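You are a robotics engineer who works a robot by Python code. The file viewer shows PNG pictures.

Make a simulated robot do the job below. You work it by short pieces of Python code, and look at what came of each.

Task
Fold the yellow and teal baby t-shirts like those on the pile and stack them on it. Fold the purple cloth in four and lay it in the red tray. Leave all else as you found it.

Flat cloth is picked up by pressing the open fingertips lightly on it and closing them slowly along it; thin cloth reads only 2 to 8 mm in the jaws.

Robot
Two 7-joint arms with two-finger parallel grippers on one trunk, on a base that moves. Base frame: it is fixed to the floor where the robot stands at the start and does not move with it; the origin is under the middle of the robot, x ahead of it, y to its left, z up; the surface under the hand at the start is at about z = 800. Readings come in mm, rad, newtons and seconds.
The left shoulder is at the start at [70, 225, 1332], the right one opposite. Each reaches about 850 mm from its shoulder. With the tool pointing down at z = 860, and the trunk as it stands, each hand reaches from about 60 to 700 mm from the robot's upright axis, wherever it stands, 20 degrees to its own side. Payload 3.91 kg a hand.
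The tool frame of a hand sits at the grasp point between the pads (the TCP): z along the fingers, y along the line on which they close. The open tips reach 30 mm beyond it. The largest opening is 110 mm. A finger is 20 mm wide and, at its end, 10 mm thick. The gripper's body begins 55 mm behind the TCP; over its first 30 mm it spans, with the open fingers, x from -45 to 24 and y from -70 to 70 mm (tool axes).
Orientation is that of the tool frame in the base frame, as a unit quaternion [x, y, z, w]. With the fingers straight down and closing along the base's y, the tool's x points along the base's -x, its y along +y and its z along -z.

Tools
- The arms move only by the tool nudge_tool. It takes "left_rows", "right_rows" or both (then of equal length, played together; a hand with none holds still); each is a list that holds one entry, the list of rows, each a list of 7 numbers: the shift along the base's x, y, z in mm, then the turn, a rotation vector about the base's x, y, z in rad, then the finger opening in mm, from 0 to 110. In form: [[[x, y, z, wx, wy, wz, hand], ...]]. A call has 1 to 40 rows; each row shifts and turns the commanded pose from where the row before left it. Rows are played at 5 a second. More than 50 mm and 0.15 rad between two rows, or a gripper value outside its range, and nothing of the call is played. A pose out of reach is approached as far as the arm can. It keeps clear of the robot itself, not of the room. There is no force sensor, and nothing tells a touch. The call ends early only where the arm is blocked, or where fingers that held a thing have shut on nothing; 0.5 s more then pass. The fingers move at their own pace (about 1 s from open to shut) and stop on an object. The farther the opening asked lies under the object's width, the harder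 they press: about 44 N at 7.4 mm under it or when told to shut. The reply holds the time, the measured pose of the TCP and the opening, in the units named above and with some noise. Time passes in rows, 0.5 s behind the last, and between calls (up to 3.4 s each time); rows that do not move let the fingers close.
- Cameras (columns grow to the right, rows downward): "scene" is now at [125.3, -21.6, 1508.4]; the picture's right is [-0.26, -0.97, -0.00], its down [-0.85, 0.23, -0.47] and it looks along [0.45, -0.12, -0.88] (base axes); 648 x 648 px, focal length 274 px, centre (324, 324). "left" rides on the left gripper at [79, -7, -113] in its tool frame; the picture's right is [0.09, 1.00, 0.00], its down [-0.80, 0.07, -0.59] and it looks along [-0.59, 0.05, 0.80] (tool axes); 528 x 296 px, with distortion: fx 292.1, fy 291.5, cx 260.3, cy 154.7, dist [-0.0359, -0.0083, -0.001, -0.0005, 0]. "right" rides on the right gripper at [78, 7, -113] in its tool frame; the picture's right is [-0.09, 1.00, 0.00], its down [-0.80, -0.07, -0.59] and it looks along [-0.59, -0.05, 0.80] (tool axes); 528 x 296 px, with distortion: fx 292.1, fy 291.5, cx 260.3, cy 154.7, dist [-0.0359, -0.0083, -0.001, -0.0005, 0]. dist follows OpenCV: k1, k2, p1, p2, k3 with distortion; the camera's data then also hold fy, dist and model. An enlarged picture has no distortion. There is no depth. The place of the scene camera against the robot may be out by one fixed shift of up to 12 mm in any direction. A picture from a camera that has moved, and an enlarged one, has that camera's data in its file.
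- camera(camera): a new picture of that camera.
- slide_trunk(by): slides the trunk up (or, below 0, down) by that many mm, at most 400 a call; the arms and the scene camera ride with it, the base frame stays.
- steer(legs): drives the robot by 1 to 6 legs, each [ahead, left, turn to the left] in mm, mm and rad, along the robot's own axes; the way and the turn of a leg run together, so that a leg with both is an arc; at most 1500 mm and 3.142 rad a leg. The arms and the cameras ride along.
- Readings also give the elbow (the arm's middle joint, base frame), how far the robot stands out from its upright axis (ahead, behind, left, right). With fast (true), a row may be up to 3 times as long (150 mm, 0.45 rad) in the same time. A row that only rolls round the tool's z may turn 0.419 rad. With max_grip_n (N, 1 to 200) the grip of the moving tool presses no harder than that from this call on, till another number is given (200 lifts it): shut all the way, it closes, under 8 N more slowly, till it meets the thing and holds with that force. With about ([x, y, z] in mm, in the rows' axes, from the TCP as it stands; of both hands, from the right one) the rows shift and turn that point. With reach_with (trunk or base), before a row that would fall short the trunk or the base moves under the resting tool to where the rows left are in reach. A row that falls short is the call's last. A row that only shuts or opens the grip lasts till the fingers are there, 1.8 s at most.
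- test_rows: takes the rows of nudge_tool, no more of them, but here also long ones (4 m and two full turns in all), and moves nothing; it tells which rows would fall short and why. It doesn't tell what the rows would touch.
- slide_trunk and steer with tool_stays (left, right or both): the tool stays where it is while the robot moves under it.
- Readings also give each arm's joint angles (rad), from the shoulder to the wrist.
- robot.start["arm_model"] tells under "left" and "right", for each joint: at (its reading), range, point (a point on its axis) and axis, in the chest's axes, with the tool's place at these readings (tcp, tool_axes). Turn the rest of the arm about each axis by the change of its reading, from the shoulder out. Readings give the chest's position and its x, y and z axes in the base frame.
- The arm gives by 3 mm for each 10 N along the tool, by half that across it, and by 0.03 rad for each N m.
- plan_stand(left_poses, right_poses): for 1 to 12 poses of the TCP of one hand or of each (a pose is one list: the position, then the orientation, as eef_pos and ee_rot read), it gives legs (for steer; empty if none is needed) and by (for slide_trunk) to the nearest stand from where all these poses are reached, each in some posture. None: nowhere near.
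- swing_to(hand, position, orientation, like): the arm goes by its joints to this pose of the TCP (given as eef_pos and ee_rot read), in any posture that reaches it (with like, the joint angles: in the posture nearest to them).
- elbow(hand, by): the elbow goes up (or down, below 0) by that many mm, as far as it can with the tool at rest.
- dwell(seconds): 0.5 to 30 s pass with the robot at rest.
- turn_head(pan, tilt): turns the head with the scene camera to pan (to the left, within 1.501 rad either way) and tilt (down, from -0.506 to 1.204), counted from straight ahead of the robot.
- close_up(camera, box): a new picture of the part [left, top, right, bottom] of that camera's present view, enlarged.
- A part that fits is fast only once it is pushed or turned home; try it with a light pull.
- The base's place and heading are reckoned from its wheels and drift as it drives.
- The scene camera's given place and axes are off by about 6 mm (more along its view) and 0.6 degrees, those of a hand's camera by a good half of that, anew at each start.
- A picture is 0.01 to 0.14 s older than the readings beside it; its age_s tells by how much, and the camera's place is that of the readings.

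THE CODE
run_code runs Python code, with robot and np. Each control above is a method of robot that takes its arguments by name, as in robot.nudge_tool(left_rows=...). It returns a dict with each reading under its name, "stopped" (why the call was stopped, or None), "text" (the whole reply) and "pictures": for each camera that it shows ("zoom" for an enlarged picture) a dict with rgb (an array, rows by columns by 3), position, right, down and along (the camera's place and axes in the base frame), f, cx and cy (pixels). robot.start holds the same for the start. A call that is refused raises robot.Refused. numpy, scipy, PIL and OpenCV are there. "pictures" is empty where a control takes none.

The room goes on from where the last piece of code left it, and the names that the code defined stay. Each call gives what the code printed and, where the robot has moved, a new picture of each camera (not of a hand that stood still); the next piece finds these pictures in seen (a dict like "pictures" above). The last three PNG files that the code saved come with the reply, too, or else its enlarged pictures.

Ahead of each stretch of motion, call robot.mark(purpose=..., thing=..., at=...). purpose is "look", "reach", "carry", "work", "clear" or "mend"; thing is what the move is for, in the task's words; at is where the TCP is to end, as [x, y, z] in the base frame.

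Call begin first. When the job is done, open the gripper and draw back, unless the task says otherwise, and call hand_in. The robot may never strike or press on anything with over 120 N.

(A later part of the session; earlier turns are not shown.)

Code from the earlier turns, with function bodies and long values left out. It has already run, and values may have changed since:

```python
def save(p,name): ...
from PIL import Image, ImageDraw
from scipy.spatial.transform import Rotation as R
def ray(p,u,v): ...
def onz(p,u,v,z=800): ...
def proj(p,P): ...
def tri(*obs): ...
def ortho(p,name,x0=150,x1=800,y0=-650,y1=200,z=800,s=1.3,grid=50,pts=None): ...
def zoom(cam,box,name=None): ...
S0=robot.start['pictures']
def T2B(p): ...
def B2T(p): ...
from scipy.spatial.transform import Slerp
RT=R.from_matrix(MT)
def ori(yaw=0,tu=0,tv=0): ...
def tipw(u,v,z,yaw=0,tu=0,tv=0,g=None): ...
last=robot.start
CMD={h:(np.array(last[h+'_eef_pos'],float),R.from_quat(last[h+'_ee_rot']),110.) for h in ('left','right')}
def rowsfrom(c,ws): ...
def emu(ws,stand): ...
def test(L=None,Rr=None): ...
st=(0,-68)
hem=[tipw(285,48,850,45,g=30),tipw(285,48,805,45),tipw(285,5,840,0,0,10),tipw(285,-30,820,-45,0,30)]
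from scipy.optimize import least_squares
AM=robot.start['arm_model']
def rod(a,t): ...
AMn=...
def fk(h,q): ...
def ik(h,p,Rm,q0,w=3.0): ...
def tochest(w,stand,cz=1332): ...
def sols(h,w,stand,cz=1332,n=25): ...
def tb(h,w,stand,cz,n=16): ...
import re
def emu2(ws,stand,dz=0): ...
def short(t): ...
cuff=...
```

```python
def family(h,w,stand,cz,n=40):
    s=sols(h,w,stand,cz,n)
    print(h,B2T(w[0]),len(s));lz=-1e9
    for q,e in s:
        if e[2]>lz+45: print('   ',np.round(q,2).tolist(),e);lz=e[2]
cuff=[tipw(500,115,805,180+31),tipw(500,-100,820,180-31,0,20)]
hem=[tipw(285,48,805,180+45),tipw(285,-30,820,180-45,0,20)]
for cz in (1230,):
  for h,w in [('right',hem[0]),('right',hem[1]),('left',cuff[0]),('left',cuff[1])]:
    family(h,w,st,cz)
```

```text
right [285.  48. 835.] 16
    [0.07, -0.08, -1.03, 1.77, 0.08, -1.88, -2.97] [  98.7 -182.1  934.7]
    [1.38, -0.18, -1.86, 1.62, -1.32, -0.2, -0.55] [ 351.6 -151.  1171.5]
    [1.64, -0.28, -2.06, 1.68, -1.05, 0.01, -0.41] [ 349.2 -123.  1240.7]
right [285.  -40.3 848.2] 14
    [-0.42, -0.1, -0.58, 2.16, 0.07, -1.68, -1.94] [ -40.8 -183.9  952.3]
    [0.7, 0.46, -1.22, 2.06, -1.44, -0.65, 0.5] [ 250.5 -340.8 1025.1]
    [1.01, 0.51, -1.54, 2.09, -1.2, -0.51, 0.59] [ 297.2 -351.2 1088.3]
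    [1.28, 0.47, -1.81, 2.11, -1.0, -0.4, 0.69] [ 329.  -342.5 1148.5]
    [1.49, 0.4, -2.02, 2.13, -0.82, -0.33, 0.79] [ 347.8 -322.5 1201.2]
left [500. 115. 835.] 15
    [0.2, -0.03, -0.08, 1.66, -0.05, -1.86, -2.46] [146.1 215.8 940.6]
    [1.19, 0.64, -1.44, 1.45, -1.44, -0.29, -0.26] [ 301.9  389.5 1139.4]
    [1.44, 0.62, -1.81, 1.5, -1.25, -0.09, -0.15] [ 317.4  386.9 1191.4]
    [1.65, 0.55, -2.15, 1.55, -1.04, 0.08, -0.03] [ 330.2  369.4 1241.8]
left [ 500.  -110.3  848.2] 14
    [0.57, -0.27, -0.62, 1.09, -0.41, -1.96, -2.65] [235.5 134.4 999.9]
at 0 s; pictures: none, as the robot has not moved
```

```python
QUP=np.array([1.6,0.5,-2.0,1.7,-1.0,0.0,0.0])
def mirror_check():
    return fk('left',QUP)[2][3],fk('right',QUP)[2][3]
print(mirror_check())
def dense(ws,n=4):
    out=[ws[0]]
    for a,b in zip(ws[:-1],ws[1:]):
        s=Slerp([0,1],R.concatenate([a[1],b[1]]))
        for t in np.linspace(0,1,n+1)[1:]: out.append((a[0]+(b[0]-a[0])*t,s(t),b[2]))
    return out
def track(h,ws,stand,cz,q=None):
    q=QUP.copy() if q is None else np.array(q);out=[]
    for i,w in enumerate(ws):
        p,Rm=tochest(w,stand,cz)
        q,e=ik(h,p,Rm,0.8*q+0.2*np.r_[QUP[:6],q[6]],2.0);out.append((q,e))
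    return out
def skel(h,q):
    t,Rm,P,_=fk(h,q)
    pts=[P[1],P[3],P[4],P[5],t-55*Rm[:,2]]
    S=[a+(b-a)*k for a,b in zip(pts[:-1],pts[1:]) for k in np.linspace(0,1,8)]
    S+=[t+Rm@np.array(o) for o in [(79,0,-113),(0,45,-70),(0,-45,-70)]]
    return np.array(S)
def sim2(L,Rr,stand,cz,every=2):
    a=track('left',L,stand,cz);b=track('right',Rr,stand,cz)
    for i in range(0,len(a),every):
        d=np.linalg.norm(skel('left',a[i][0])[:,None]-skel('right',b[i][0])[None],axis=2).min()
        print(i,'L',np.round(a[i][0],2).tolist(),round(a[i][1],1),'R',np.round(b[i][0],2).tolist(),round(b[i][1],1),'d',round(d))
cuff=dense([tipw(500,115,805,180+31),tipw(500,5,890,180,10,10),tipw(500,-100,820,180-31,10,20)])
hem=dense([tipw(285,48,805,180+45),tipw(285,5,840,180,0,10),tipw(285,-30,820,180-45,0,20)])
for cz in (1280,1230): sim2(cuff,hem,st,cz)
```

```text
(array([337.7, 355.1,   0.3]), array([ 337.8, -350.6,    1.6]))
0 L [1.51, 0.52, -2.12, 1.44, -0.99, 0.02, -0.09] 0.0 R [1.49, -0.3, -2.14, 1.56, -1.02, -0.07, -0.49] 0.0 d 151
2 L [1.61, 0.36, -2.11, 1.52, -1.11, -0.05, -0.13] 0.0 R [1.45, -0.09, -2.04, 1.73, -1.04, -0.19, -0.18] 0.0 d 131
4 L [1.7, 0.17, -2.09, 1.55, -1.21, -0.07, -0.2] 0.0 R [1.43, 0.1, -1.98, 1.89, -1.02, -0.29, 0.16] 0.0 d 118
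6 L [1.61, -0.12, -2.17, 1.26, -1.24, 0.01, -0.44] 0.0 R [1.37, 0.26, -1.99, 1.95, -0.92, -0.35, 0.39] 0.0 d 121
8 L [1.34, -0.37, -2.04, 0.75, -1.41, -0.17, -0.91] 0.2 R [1.3, 0.42, -2.0, 2.01, -0.79, -0.41, 0.6] 0.0 d 113
0 L [1.61, 0.57, -2.09, 1.54, -1.08, 0.05, -0.05] 0.0 R [1.6, -0.26, -2.04, 1.67, -1.09, -0.01, -0.43] 0.0 d 151
2 L [1.71, 0.4, -2.07, 1.6, -1.19, 0.01, -0.1] 0.0 R [1.56, -0.07, -1.95, 1.83, -1.11, -0.11, -0.1] 0.0 d 131
4 L [1.8, 0.2, -2.04, 1.61, -1.28, 0.0, -0.18] 0.0 R [1.54, 0.11, -1.91, 1.99, -1.1, -0.21, 0.26] 0.0 d 118
6 L [1.72, -0.08, -2.11, 1.35, -1.3, 0.06, -0.42] 0.0 R [1.48, 0.27, -1.92, 2.06, -1.0, -0.27, 0.51] 0.0 d 121
8 L [1.56, -0.37, -2.17, 0.96, -1.38, 0.08, -0.76] 0.1 R [1.41, 0.43, -1.94, 2.12, -0.89, -0.36, 0.75] 0.0 d 107
at 0 s; pictures: none, as the robot has not moved
```

```python
def upd(r,reset=()):
    global last
    last=r
    for h in reset: CMD[h]=(np.array(r[h+'_eef_pos'],float),R.from_quat(r[h+'_ee_rot']),CMD[h][2])
    if r.get('stopped'): print('STOPPED',r['stopped'])
    return r
def tip(h,r=None):
    r=r or last
    return B2T(np.array(r[h+'_eef_pos'])+30*R.from_quat(r[h+'_ee_rot']).apply([0,0,1]))
def ctip(h): return B2T(CMD[h][0]+30*CMD[h][1].apply([0,0,1]))
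def status():
    for h in ('left','right'):
        print(h,'tip',tip(h),'cmd',ctip(h),'gap',last[h+'_finger_gap'],'q',np.round(last[h+'_joint angles'],2).tolist(),'rot err %.3f'%(R.from_quat(last[h+'_ee_rot'])*CMD[h][1].inv()).magnitude())
    print('base',last['robot x, y, heading'],'chest',last['chest position'],'t',last['time'])
def standnow():
    x,y,h=last['robot x, y, heading'];return B2T([x,y,0])[:2]
def mark(purpose,thing,w): robot.mark(purpose=purpose,thing=thing,at=[float(a) for a in (w[0] if isinstance(w,tuple) else w)])
wl=tipw(500,113,960,211); wr=tipw(285,48,960,225)
mark('reach','yellow baby t-shirt',wl)
upd(robot.steer(legs=[[-3.6,-68.4,-0.145]]),('left','right'));status()
def swing(h,w):
    q,e=track(h,[w,w,w],standnow(),last['chest position'][2])[-1]
    r=robot.swing_to(hand=h,position=w[0].tolist(),orientation=w[1].as_quat().tolist(),like=q.tolist())
    upd(r);CMD[h]=(w[0],w[1],CMD[h][2]);return r
print(swing('left',wl)['text'][:300]);status()
```

```text
left tip [444.8 -85.9 954.1] cmd [444.8 -85.9 954.1] gap 109.9 q [0.26, -0.11, -0.6, 1.71, 0.13, -1.98, 0.49] rot err 0.000
right tip [ 342.6 -354.4  998. ] cmd [ 342.6 -354.4  998. ] gap 109.9 q [-0.71, 2.14, 0.39, 2.31, -1.0, 0.06, 2.64] rot err 0.000
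base [-12.7, -64.5, -0.15] chest [-5.3, -73.4, 1332.1] t 1.7
time: 5.6
left_eef_pos: [511.0, 38.2, 989.8]
left_ee_rot: [0.98, 0.197, 0.0, -0.002]
left_finger_gap: 109.9
left_joint angles: [1.703, 0.642, -2.005, 1.649, -1.21, 0.075, -0.024]
left_elbow: [367.0, 268.0, 1356.0]
right_eef_pos: [287.4, -399.1, 1028.2]
right_ee_rot: [0.077, 0.997, 0.001, -0.001]
rig
left tip [499.7 113.2 959.8] cmd [500. 113. 960.] gap 109.9 q [1.7, 0.64, -2.0, 1.65, -1.21, 0.08, -0.02] rot err 0.005
right tip [ 343.  -352.3  998.2] cmd [ 342.6 -354.4  998. ] gap 109.9 q [-0.7, 2.14, 0.38, 2.31, -1.0, 0.06, 2.63] rot err 0.003
base [-12.6, -64.2, -0.15] chest [-3.4, -69.9, 1330.7] t 5.6
at 6 s; pictures: scene, right, left
```

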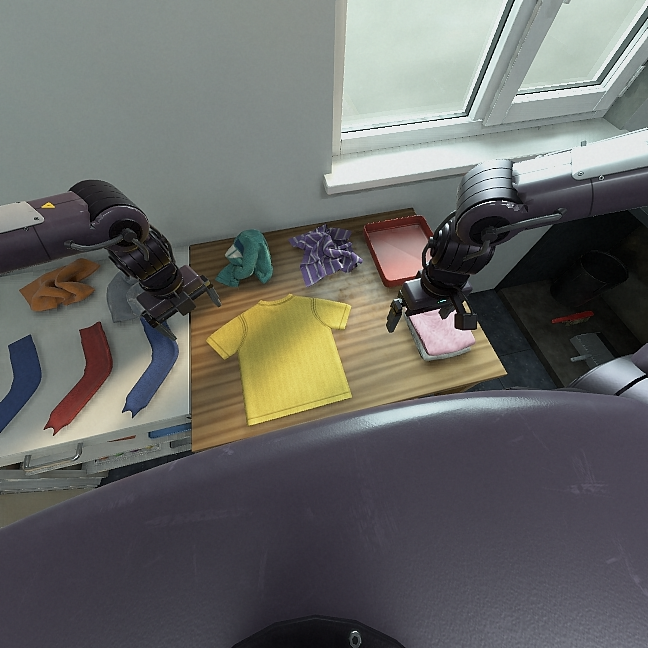

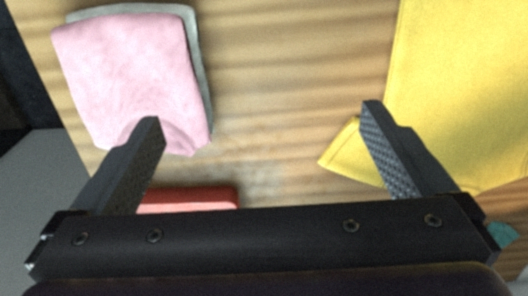

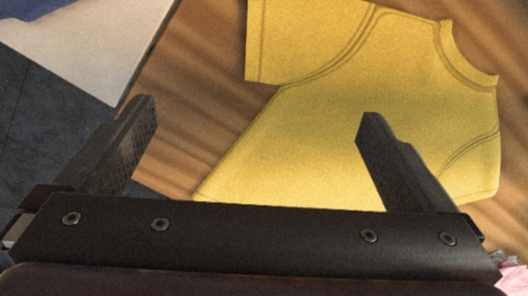

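```python
def inT(p):
    q=dict(p)
    for k in ('position','right','down','along'): q[k]=B2T(p[k])
    return q
S1=dict(seen)
def tbox(u0,u1,v0,v1,z=805,cam='scene',zh=60):
    p=inT(robot.camera(camera=cam)['pictures'][cam])
    c=proj(p,np.array([[u,v,zz] for u in (u0,u1) for v in (v0,v1) for zz in (z,z+zh)]))
    a=np.nanmin(c,0);b=np.nanmax(c,0);H,W=p['rgb'].shape[:2]
    return [max(0,a[0]-2),max(0,a[1]-2),min(W,b[0]+2),min(H,b[1]+2)]
def topview(name,u0,u1,v0,v1,z=808,s=None,cam='scene',raw=None,grid=50,pts=None):
    p=inT(zoom(cam,tbox(u0,u1,v0,v1,z,cam),raw))
    s=s or 900/max(u1-u0,v1-v0)
    ortho(p,name,u0,u1,v0,v1,z,s,grid,pts);return p
Y1=topview('a.png',230,660,-320,190)
B1=topview('b.png',520,930,-650,150,z=803)
ortho(inT(seen['right']),'c.png',250,600,-650,-150,z=848,s=2)
pile_r=inT(seen['right']);pile_rz=inT(zoom('right',[20,0,260,180]))
pile_s=inT(zoom('scene',[395,295,485,375]))
teal_s1=inT(zoom('scene',[205,215,290,300]));purp_s1=inT(zoom('scene',[282,212,372,302]));tray_s1=inT(zoom('scene',[355,205,445,295]))
```

```text
at 6 s; pictures: a.png, b.png, c.png
```

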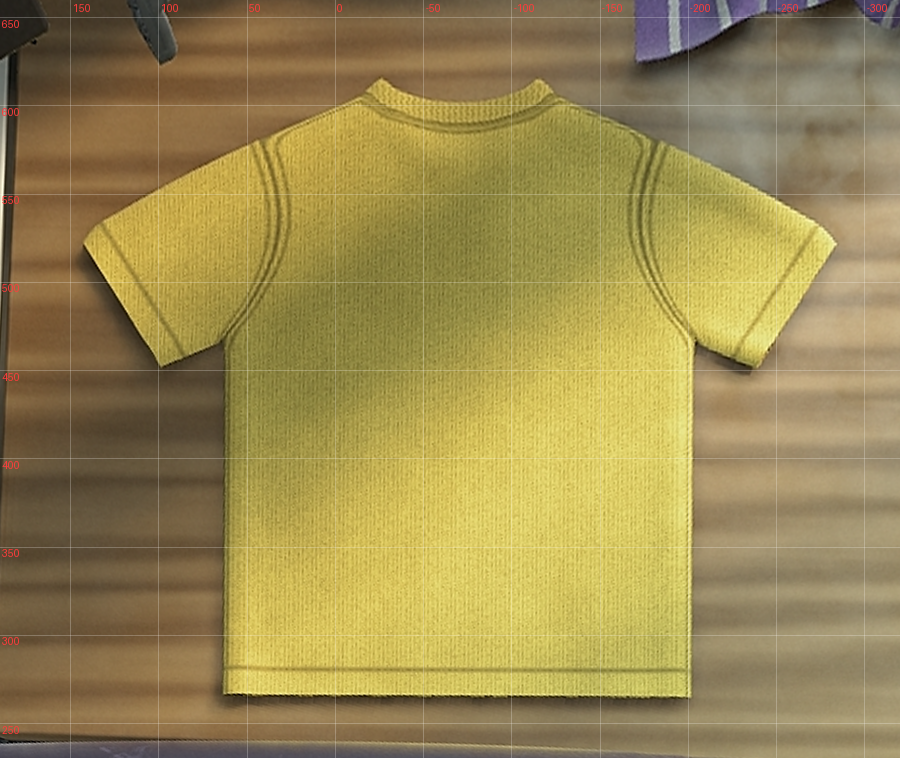

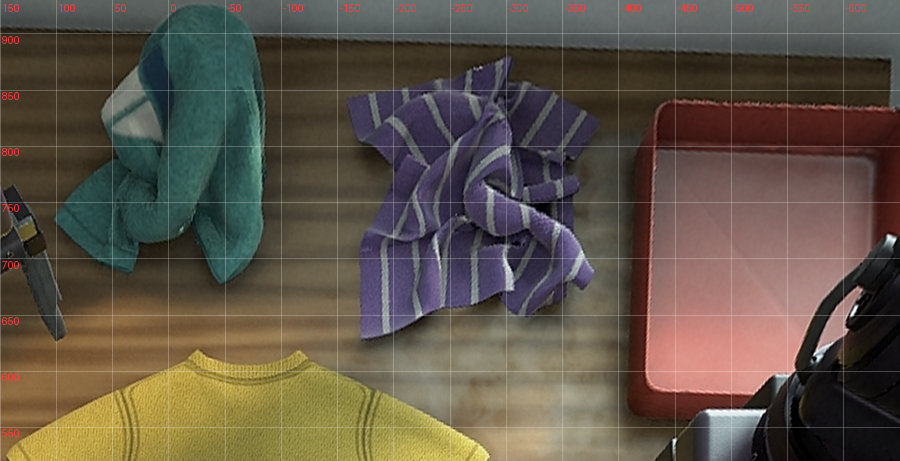

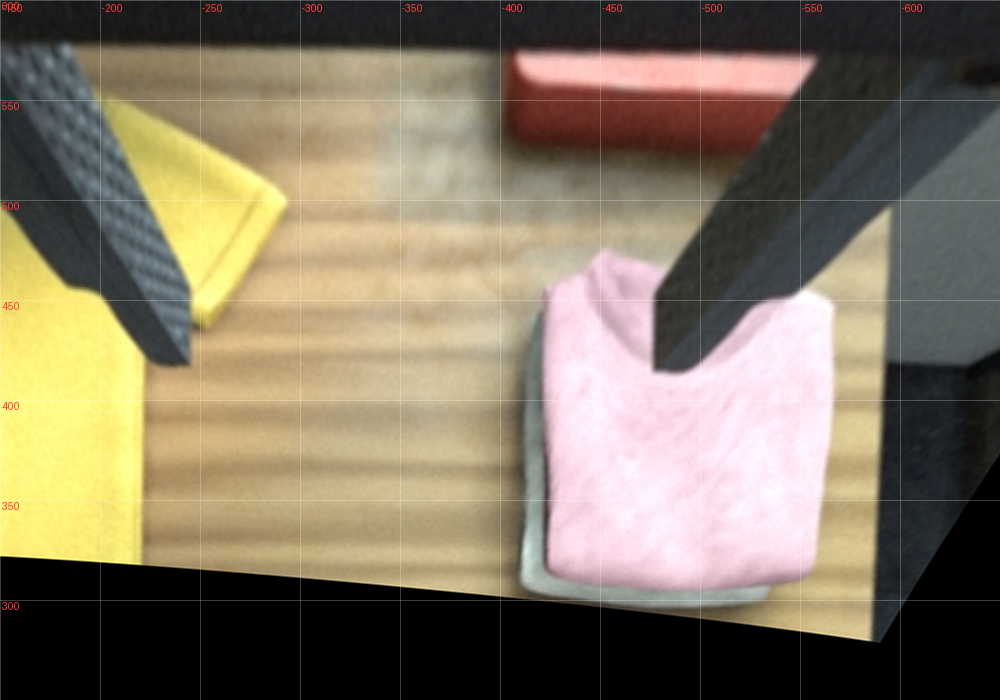

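```python
wr=tipw(287,44,960,225)
mark('reach','yellow baby t-shirt',wr)
swing('right',wr);status()
upd(robot.slide_trunk(by=-85),('left','right'));status()
```

```text
left tip [500.  114.7 959.7] cmd [500. 113. 960.] gap 109.9 q [1.7, 0.64, -2.01, 1.65, -1.2, 0.07, -0.02] rot err 0.004
right tip [286.6  44.5 959.9] cmd [287.  44. 960.] gap 109.9 q [1.68, -0.22, -1.91, 1.76, -1.2, 0.03, -0.4] rot err 0.005
base [-12.6, -64.2, -0.15] chest [-2.6, -67.2, 1334.8] t 11.5
left tip [498.9 114.2 875.8] cmd [498.9 114.2 875.8] gap 109.9 q [1.7, 0.64, -2.0, 1.65, -1.22, 0.07, -0.02] rot err 0.000
right tip [286.3  44.1 875.8] cmd [286.3  44.1 875.8] gap 109.9 q [1.69, -0.22, -1.9, 1.77, -1.2, 0.05, -0.39] rot err 0.000
base [-12.6, -64.2, -0.15] chest [-3.4, -67.3, 1246.5] t 13.2
at 13 s; pictures: scene, right, left
```

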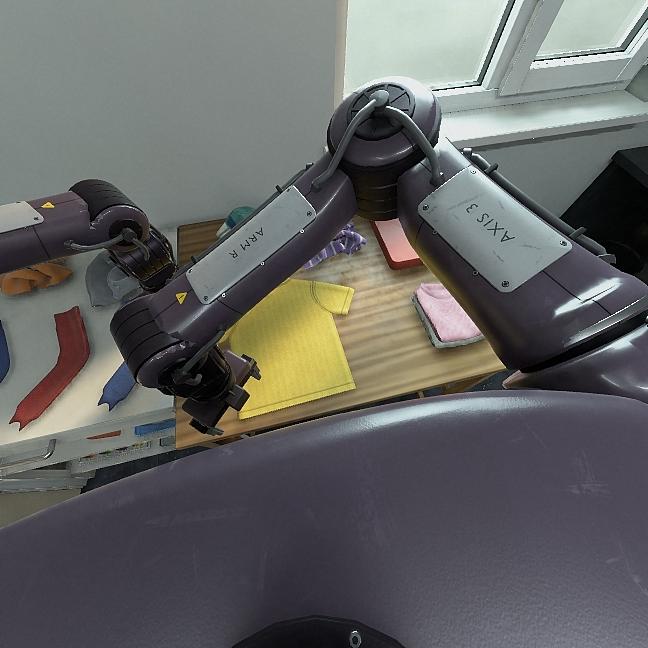

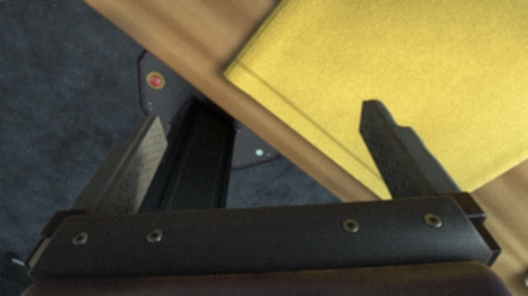

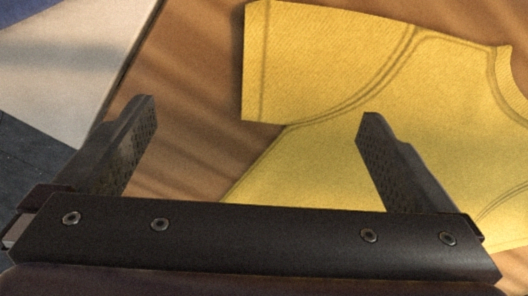

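```python
def toolpts(h,pts,r=None):
    r=r or last;return np.array(r[h+'_eef_pos'])+R.from_quat(r[h+'_ee_rot']).apply(pts)
def annot(p,name,P,k=2):
    I=Image.fromarray(p['rgb']).resize((p['rgb'].shape[1]*k,p['rgb'].shape[0]*k),Image.BICUBIC);d=ImageDraw.Draw(I)
    for u,v in proj(p,P)*k:
        if np.isfinite(u): d.ellipse([u-2,v-2,u+2,v+2],outline=(255,0,0))
    I.save(name)
H2=dict(seen)
for h,n in (('left','a.png'),('right','b.png')):
    annot(seen[h],n,toolpts(h,[(x,y,30) for x in (-10,10) for y in (-55,55)]))
L2=inT(seen['left']);R2=inT(seen['right']);L1=inT(S1['left']);L0=inT(S0['left'])
print('cuff low',tri((L2,242,120),(L1,245,80),(L0,305.5,70.5)),tri((L2,242,120),(L1,245,80)))
print('armpit',tri((L2,286,125),(L1,281,86),(L0,267.5,76.5)))
print('hemL',tri((R2,223,75),(L1,193,199)),onz(R2,223,75,808),onz(L1,193,199,808))
print('cuff',onz(L2,242,120,810),onz(L2,245,3,810))
```

```text
cuff low (array([457.2, 103.7, 807.9]), [0.6, 0.4, 0.9]) (array([458.8, 104.1, 811.3]), [0.1, 0.1])
armpit (array([473.4,  68.8, 804.2]), [0.6, 1.0, 0.4])
hemL (array([264.7,  62.9, 803.8]), [0.8, 0.8]) [266.1  64.3 808. ] [269.1  63.5 808. ]
cuff [458.3 103.7 810. ] [530.8 150.5 810. ]
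at 13 s; pictures: a.png, b.png
```

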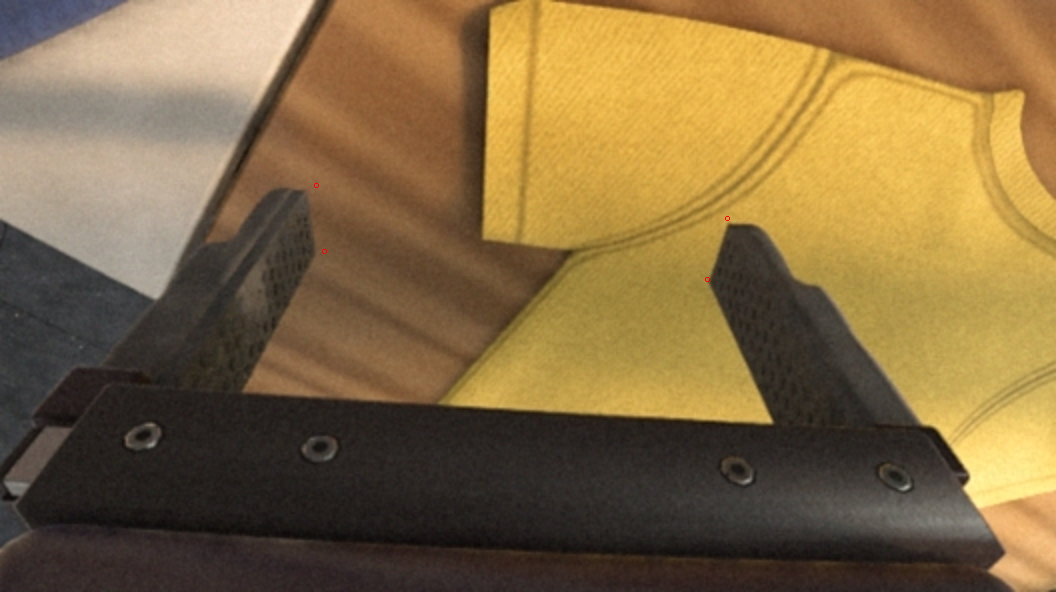

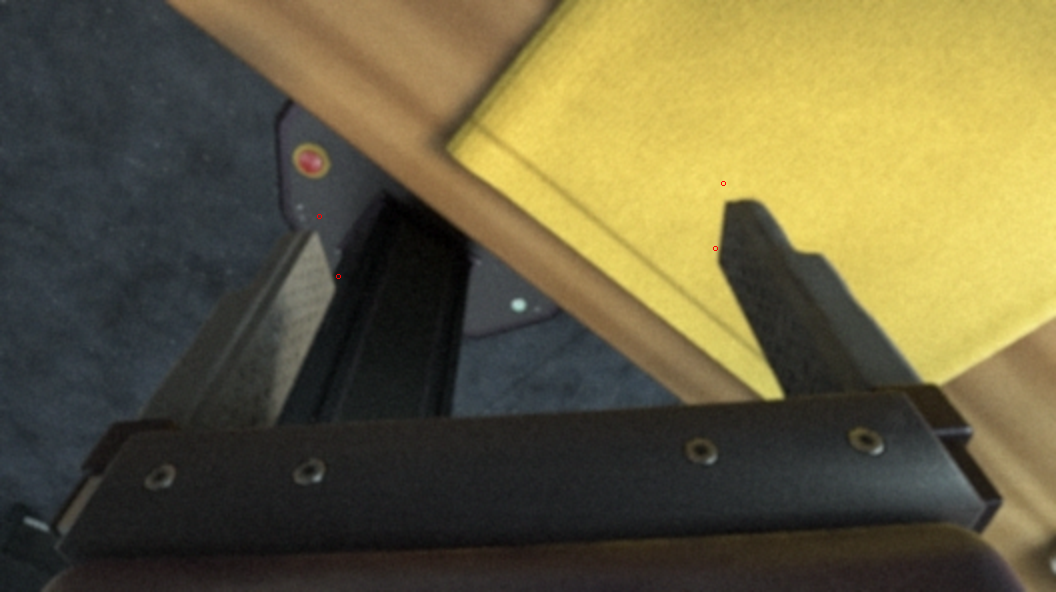

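```python
def fix(p,cam):
    """corrected camera in table frame"""
    q=inT(p)
    if cam=='right': q['position']=q['position']-3.4*q['down']
    if cam=='left': q['position']=q['position']-0.9*q['down']+1.0*q['right']
    if cam=='scene': q['position']=q['position']+np.array([4,3.5,0])
    return q
from scipy.interpolate import PchipInterpolator
from scipy.spatial.transform import RotationSpline
def path(h,keys,start=None):
    """keys: list of (n_rows, waypoint); smooth path from the commanded pose, one entry per row"""
    c=start or CMD[h];ts=np.r_[0,np.cumsum([k[0] for k in keys])]
    P=np.array([c[0]]+[k[1][0] for k in keys]);G=[c[2]]
    for k in keys: G.append(G[-1] if k[1][2] is None else k[1][2])
    t=np.arange(1,ts[-1]+1)
    pp=PchipInterpolator(np.r_[-0.5,ts,ts[-1]+0.5],np.vstack([P[:1],P,P[-1:]]))(t) 
    S=Slerp(ts,R.concatenate([c[1]]+[k[1][1] for k in keys]))(t)
    g=np.interp(t,ts,G)
    return [(pp[i],S[i],float(g[i])) for i in range(len(t))]
def play(L=None,Rr=None,check=True,**kw):
    n=max(len(L or []),len(Rr or []))
    if L and len(L)<n: L=L+[L[-1]]*(n-len(L))
    if Rr and len(Rr)<n: Rr=Rr+[Rr[-1]]*(n-len(Rr))
    for i in range(0,n,40):
        a={};new={}
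        for h,ws in (('left',L),('right',Rr)):
            if ws: rows,new[h]=rowsfrom(CMD[h],ws[i:i+40]);a[h+'_rows']=[rows]
        if check:
            t=robot.test_rows(**a)['text']
            if 'every row is in reach' not in t: print('NOT PLAYED:',t);raise RuntimeError('reach')
        r=robot.nudge_tool(**a,**kw);CMD.update(new);upd(r)
        if r['stopped']: print(r['text']);break
    return r
mark('reach','yellow baby t-shirt',tipw(505,110,801,211))
play(path('left',[(5,tipw(505,110,820,212,g=30)),(3,tipw(505,110,801,212,g=30))]),
     path('right',[(5,tipw(284.5,51.5,820,225,g=28)),(3,tipw(284.5,51.5,801,225,g=28))]))
status()
```

```text
left tip [505.9 109.9 802.7] cmd [505. 110. 801.] gap 30.0 q [1.55, 0.57, -2.04, 1.5, -1.09, 0.01, -0.07] rot err 0.007
right tip [284.7  51.8 802.6] cmd [284.5  51.5 801. ] gap 28.5 q [1.5, -0.27, -2.02, 1.61, -1.14, -0.09, -0.48] rot err 0.007
base [-12.6, -64.2, -0.15] chest [-4.2, -67.6, 1246.3] t 15.0
at 15 s; pictures: scene, right, left
```

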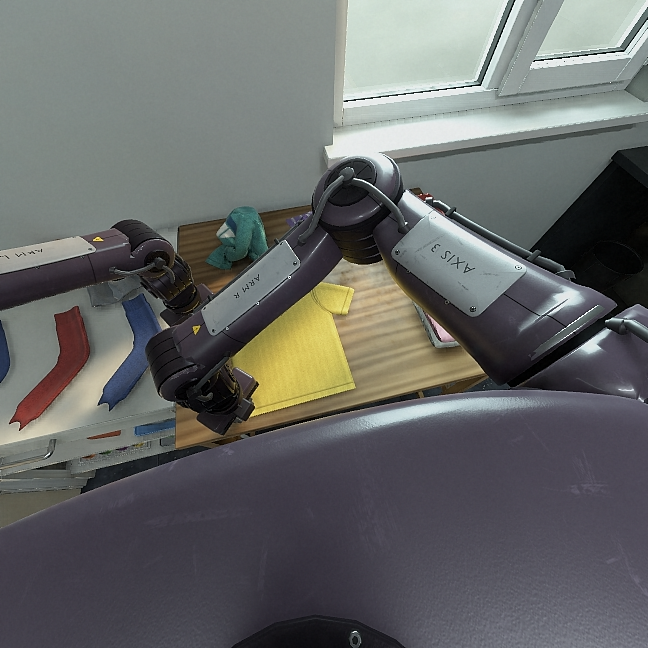

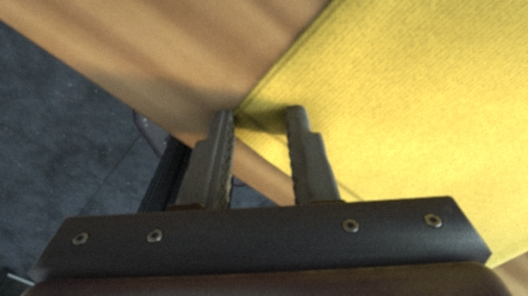

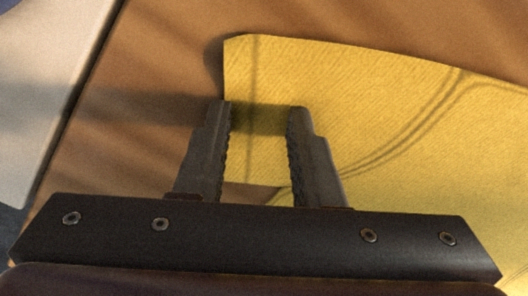

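```python
def closing(u,v,z,yaw,g0,du,dv,n=6,tu=0,tv=0,rise=0):
    gs=np.linspace(g0,0,n+1)[1:]
    ws=[tipw(u+du*(i+1)/n,v+dv*(i+1)/n,z+rise*(i+1)/n,yaw,tu,tv,g=float(g)) for i,g in enumerate(gs)]
    return ws+[ws[-1]]*2
mark('reach','yellow baby t-shirt',tipw(510,102,801,212))
play(closing(505,110,801,212,30,5,-8),closing(284.5,51.5,801,225,28,6,-6));status()
zoom('left',[180,40,360,180],'a.png');zoom('right',[180,40,360,180],'b.png')
```

```text
left tip [510.2 103.3 802.5] cmd [510. 102. 801.] gap 4.4 q [1.54, 0.54, -2.04, 1.47, -1.09, 0.02, -0.07] rot err 0.006
right tip [288.9  47.3 802.5] cmd [290.5  45.5 801. ] gap 3.3 q [1.51, -0.25, -2.02, 1.62, -1.13, -0.08, -0.49] rot err 0.003
base [-12.6, -64.2, -0.15] chest [-4.8, -67.0, 1246.1] t 16.7
at 17 s; pictures: scene, right, left, a.png, b.png
```

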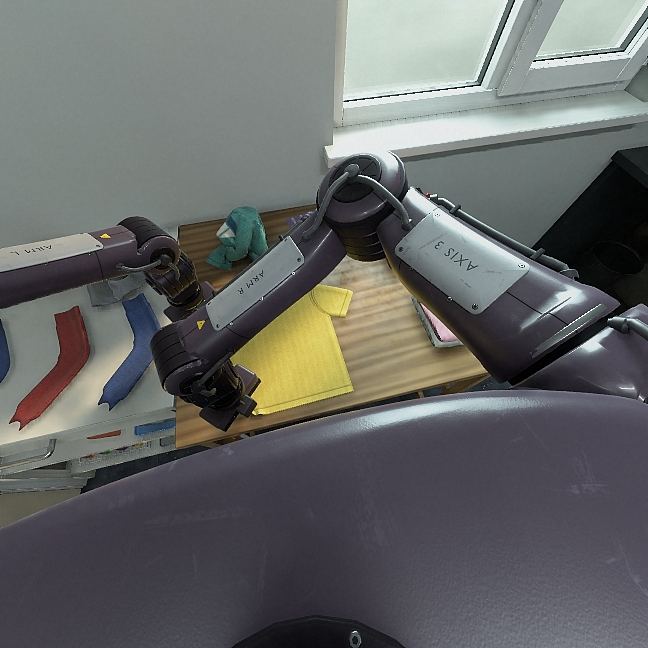

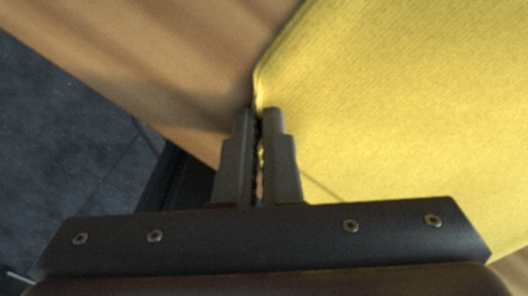

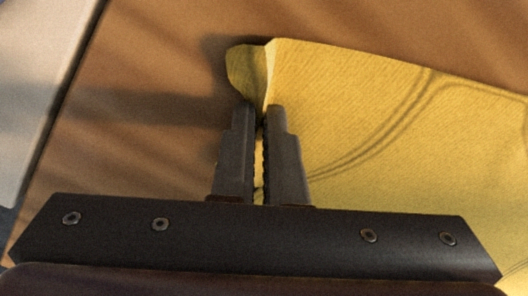

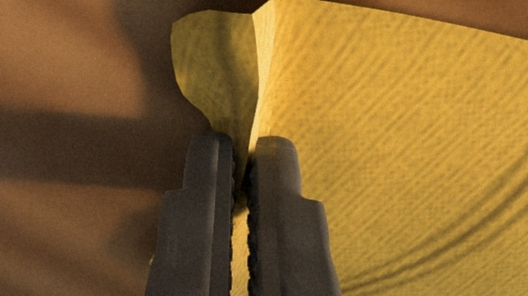

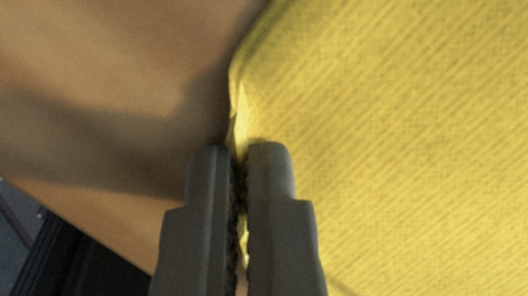

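```python
def stop_pics(): pass
sc=fix(zoom('scene',[280,270,380,420]),'scene')
def arc(p0,p1,hgt,o0,o1,n=14,g=0):
    """fingertip arc from p0 to p1 (table frame), orientation (yaw,tu,tv) blended"""
    p0=np.array(p0,float);p1=np.array(p1,float);out=[]
    for i in range(1,n+1):
        t=i/n;t=0.5*t+0.5*(3*t*t-2*t**3);a=np.pi*t;s=(1-np.cos(a))/2
        p=p0+(p1-p0)*s+[0,0,hgt*np.sin(a)];o=np.array(o0)+(np.array(o1)-np.array(o0))*(i/n)
        out.append(tipw(*p,*o,g=g))
    return out
L=arc((510,102,803),(510,-73,816),68,(212,0,0),(148,8,12),n=15)
Rr=arc((290,46,803),(290,-21,815),24,(225,0,0),(140,0,22),n=15)
print(test(L,Rr))
ortho(sc,'a.png',230,660,-320,190,808,1.6)
```

```text
every row is in reach
at 17 s; pictures: scene, a.png
```

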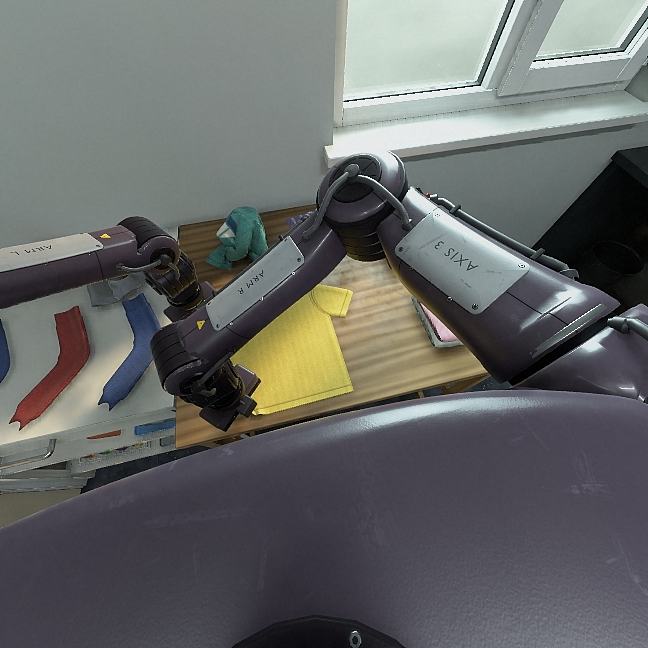

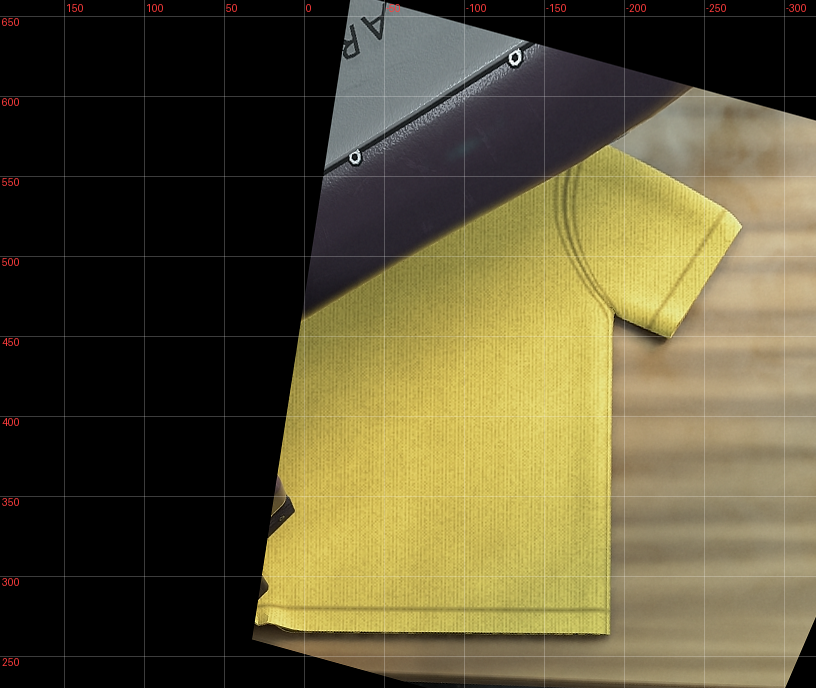

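```python
L=arc((510,102,803),(510,-70,816),68,(212,0,0),(148,8,12),n=15)
Rr=arc((290,46,803),(290,-19,815),24,(225,0,0),(140,0,22),n=15)
mark('work','yellow baby t-shirt',L[-1])
play(L,Rr);status()
```

```text
left tip [510.8 -71.1 815.1] cmd [510. -70. 816.] gap 4.1 q [1.61, -0.14, -2.18, 1.21, -1.18, 0.06, -0.74] rot err 0.005
right tip [290.1 -19.8 814.4] cmd [290. -19. 815.] gap 3.0 q [1.26, 0.44, -1.86, 2.05, -0.9, -0.42, 0.54] rot err 0.008
base [-12.6, -64.2, -0.15] chest [-3.4, -70.2, 1246.7] t 20.7
at 21 s; pictures: scene, right, left
```

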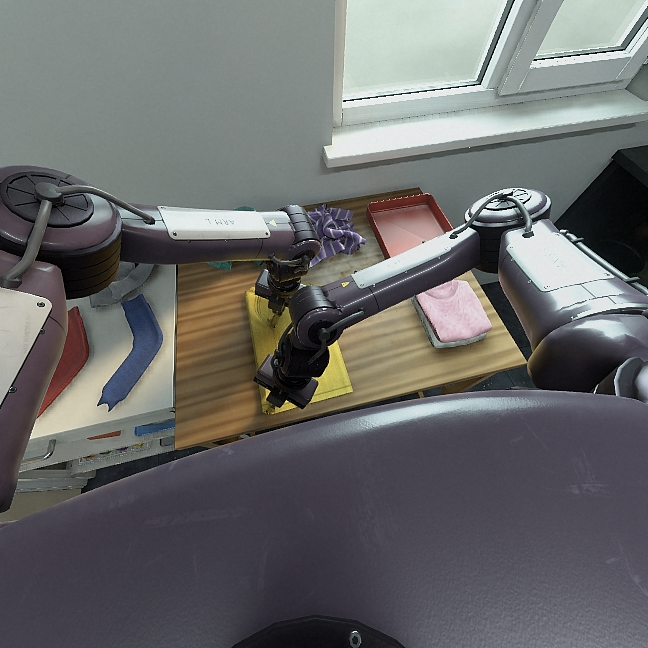

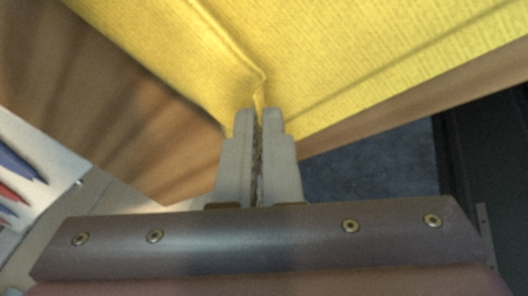

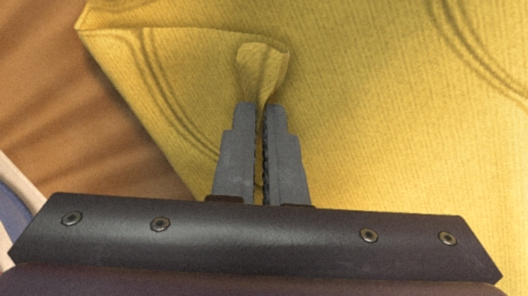

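```python
def topview(name,u0,u1,v0,v1,z=808,s=None,cam='scene',raw=None,grid=50,pts=None):
    p=fix(zoom(cam,tbox(u0,u1,v0,v1,z,cam),raw),cam)
    s=s or 800/max(u1-u0,v1-v0)
    ortho(p,name,u0,u1,v0,v1,z,s,grid,pts);return p
def handview(cam,name,u0,u1,v0,v1,z=808,s=None,grid=50,pts=None):
    p=fix(robot.camera(camera=cam)['pictures'][cam],cam)
    s=s or 800/max(u1-u0,v1-v0)
    ortho(p,name,u0,u1,v0,v1,z,s,grid,pts);return p
topview('a.png',230,660,-320,100)
handview('left','b.png',400,660,-200,80,z=810);handview('right','c.png',230,450,-150,80,z=810)
```

```text
at 21 s; pictures: a.png, b.png, c.png
```

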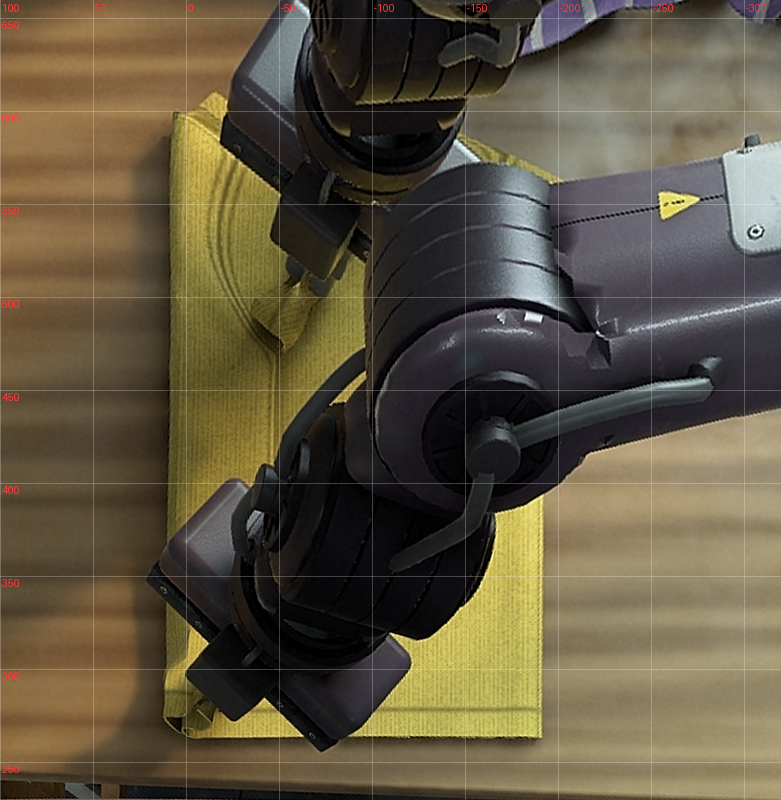

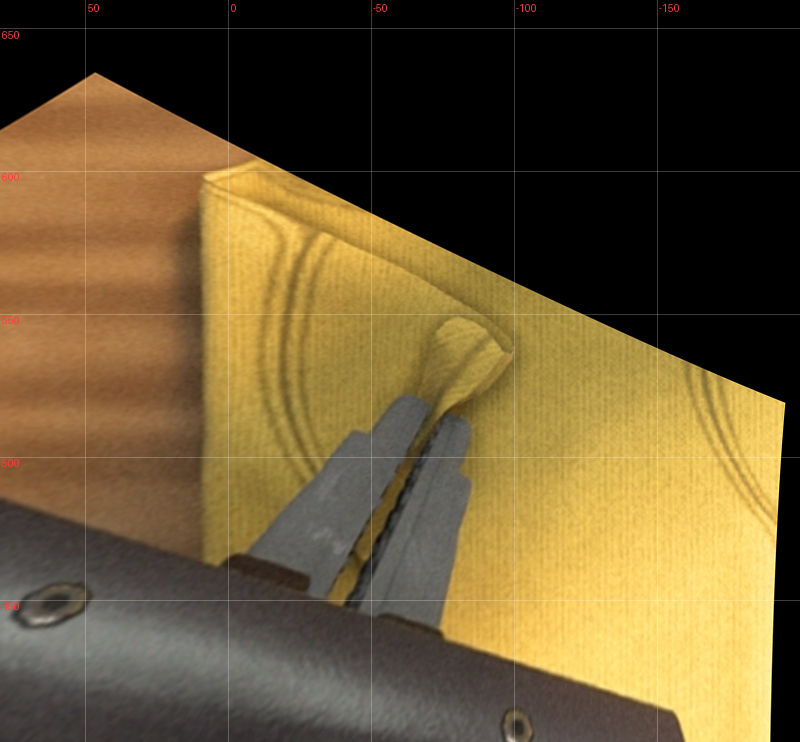

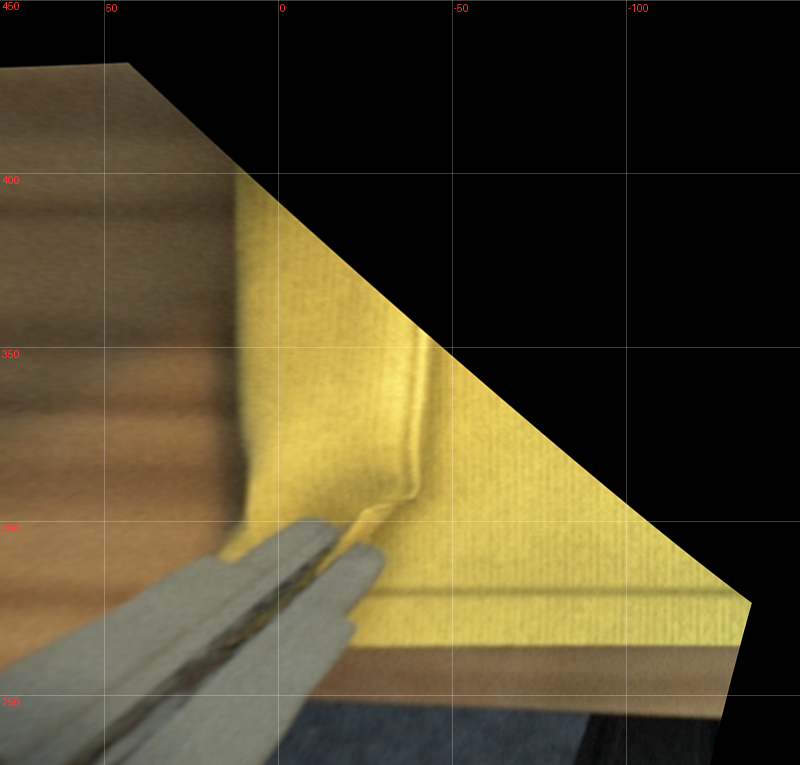

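```python
mark('clear','yellow baby t-shirt',tipw(485,-105,860,148,8,12))
L=path('left',[(4,tipw(503,-82,817,148,8,12,g=28)),(3,tipw(490,-104,824,148,8,12,g=30)),(3,tipw(480,-105,875,150,5,5,g=30))])
Rr=path('right',[(4,tipw(281,-28,816,140,0,22,g=26)),(3,tipw(268,-44,823,140,0,22,g=28)),(3,tipw(275,-100,875,145,0,12,g=30))])
play(L,Rr);status()
```

```text
left tip [ 480.6 -106.   874.4] cmd [ 480. -105.  875.] gap 31.1 q [1.73, -0.05, -2.04, 1.4, -1.2, 0.13, -0.63] rot err 0.006
right tip [ 275.2 -100.4  874. ] cmd [ 275. -100.  875.] gap 28.9 q [1.47, 0.55, -1.83, 2.31, -1.19, -0.31, 0.73] rot err 0.007
base [-12.6, -64.2, -0.15] chest [-3.4, -70.1, 1246.2] t 23.8
at 24 s; pictures: scene, right, left
```

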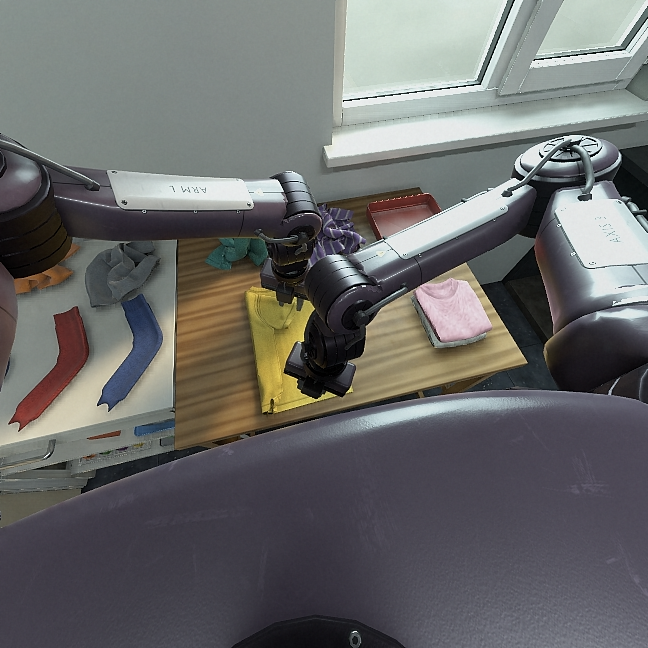

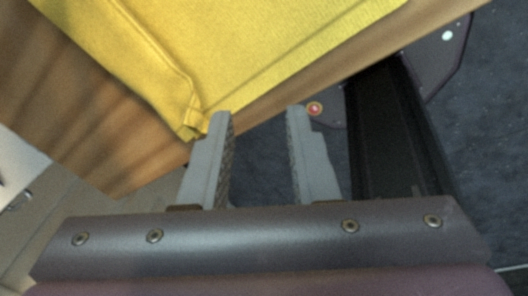

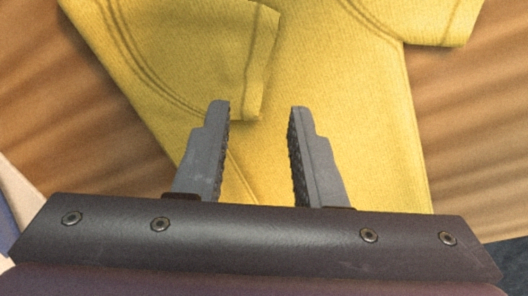

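```python
zoom('scene',[245,365,305,425],'a.png');zoom('right',[110,40,290,160],'b.png')
handview('left','c.png',400,660,-300,40,z=810)
```

```text
at 24 s; pictures: a.png, b.png, c.png
```

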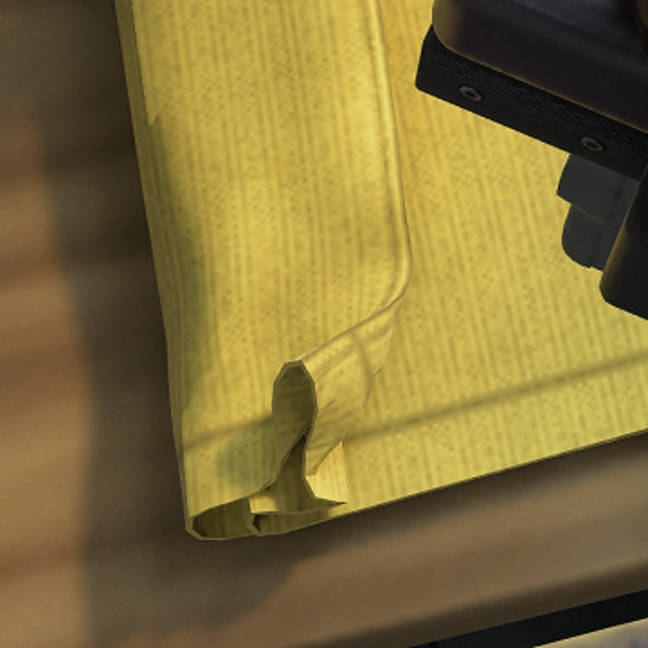

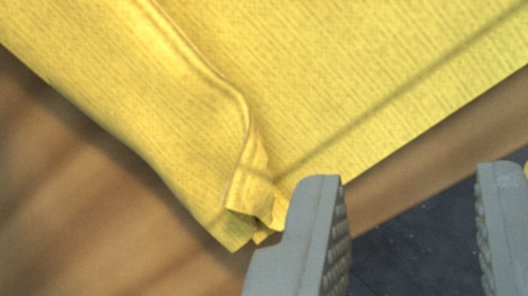

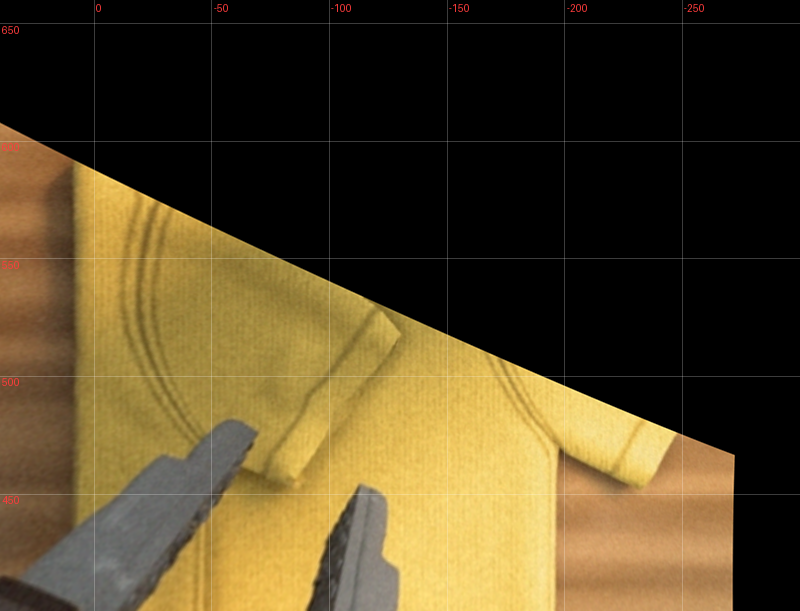

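```python
Rr=path('right',[(4,tipw(320,-225,885,148,0,0,g=30)),(6,tipw(500,-240,855,148,0,0,g=30))])
L=path('left',[(4,tipw(400,-10,865,148,0,0,g=20)),(4,tipw(303,17,816,145,0,0,g=16)),(6,tipw(268,-48,811,142,0,0,g=16)),(2,tipw(270,-80,835,140,0,0,g=20)),(4,tipw(283,-175,855,135,0,0,g=28))])
mark('reach','yellow baby t-shirt',L[-1])
play(L,Rr);status()
```

```text
left tip [ 283.9 -176.4  854.3] cmd [ 283. -175.  855.] gap 28.1 q [1.6, -0.19, -1.91, 1.76, -1.23, -0.04, -0.42] rot err 0.003
right tip [ 500.4 -240.1  854.1] cmd [ 500. -240.  855.] gap 28.9 q [1.64, 0.58, -1.98, 1.6, -1.2, 0.04, -0.0] rot err 0.008
base [-12.6, -64.2, -0.15] chest [-3.5, -70.9, 1245.9] t 28.2
at 28 s; pictures: scene, right, left
```

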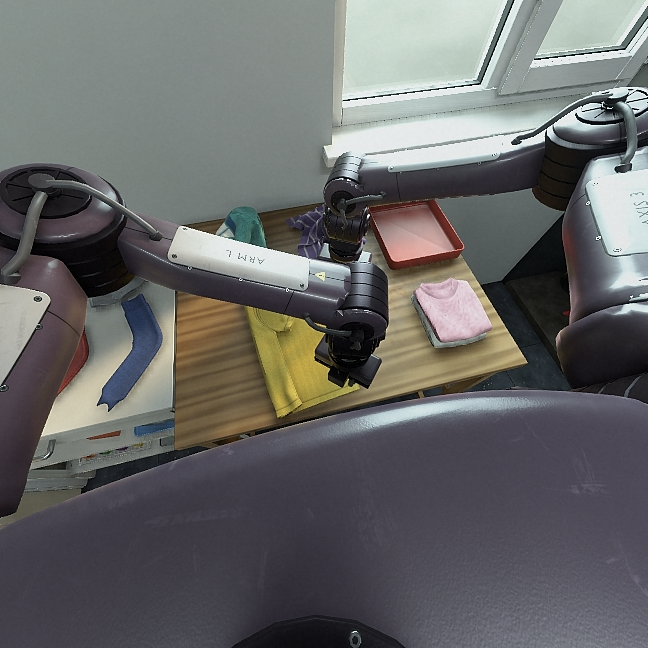

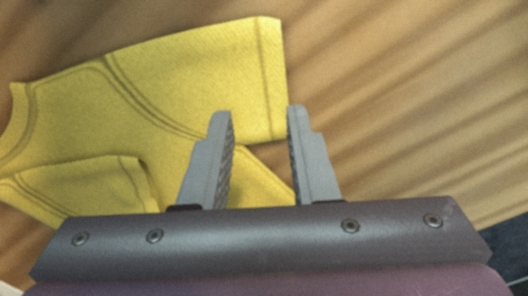

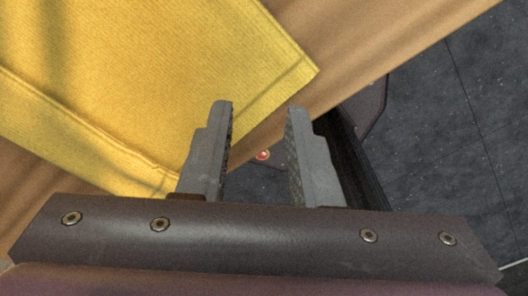

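```python
topview('a.png',220,660,-320,60)
handview('left','b.png',220,450,-270,30,z=806);handview('right','c.png',400,660,-330,30,z=808)
```

```text
at 28 s; pictures: a.png, b.png, c.png
```

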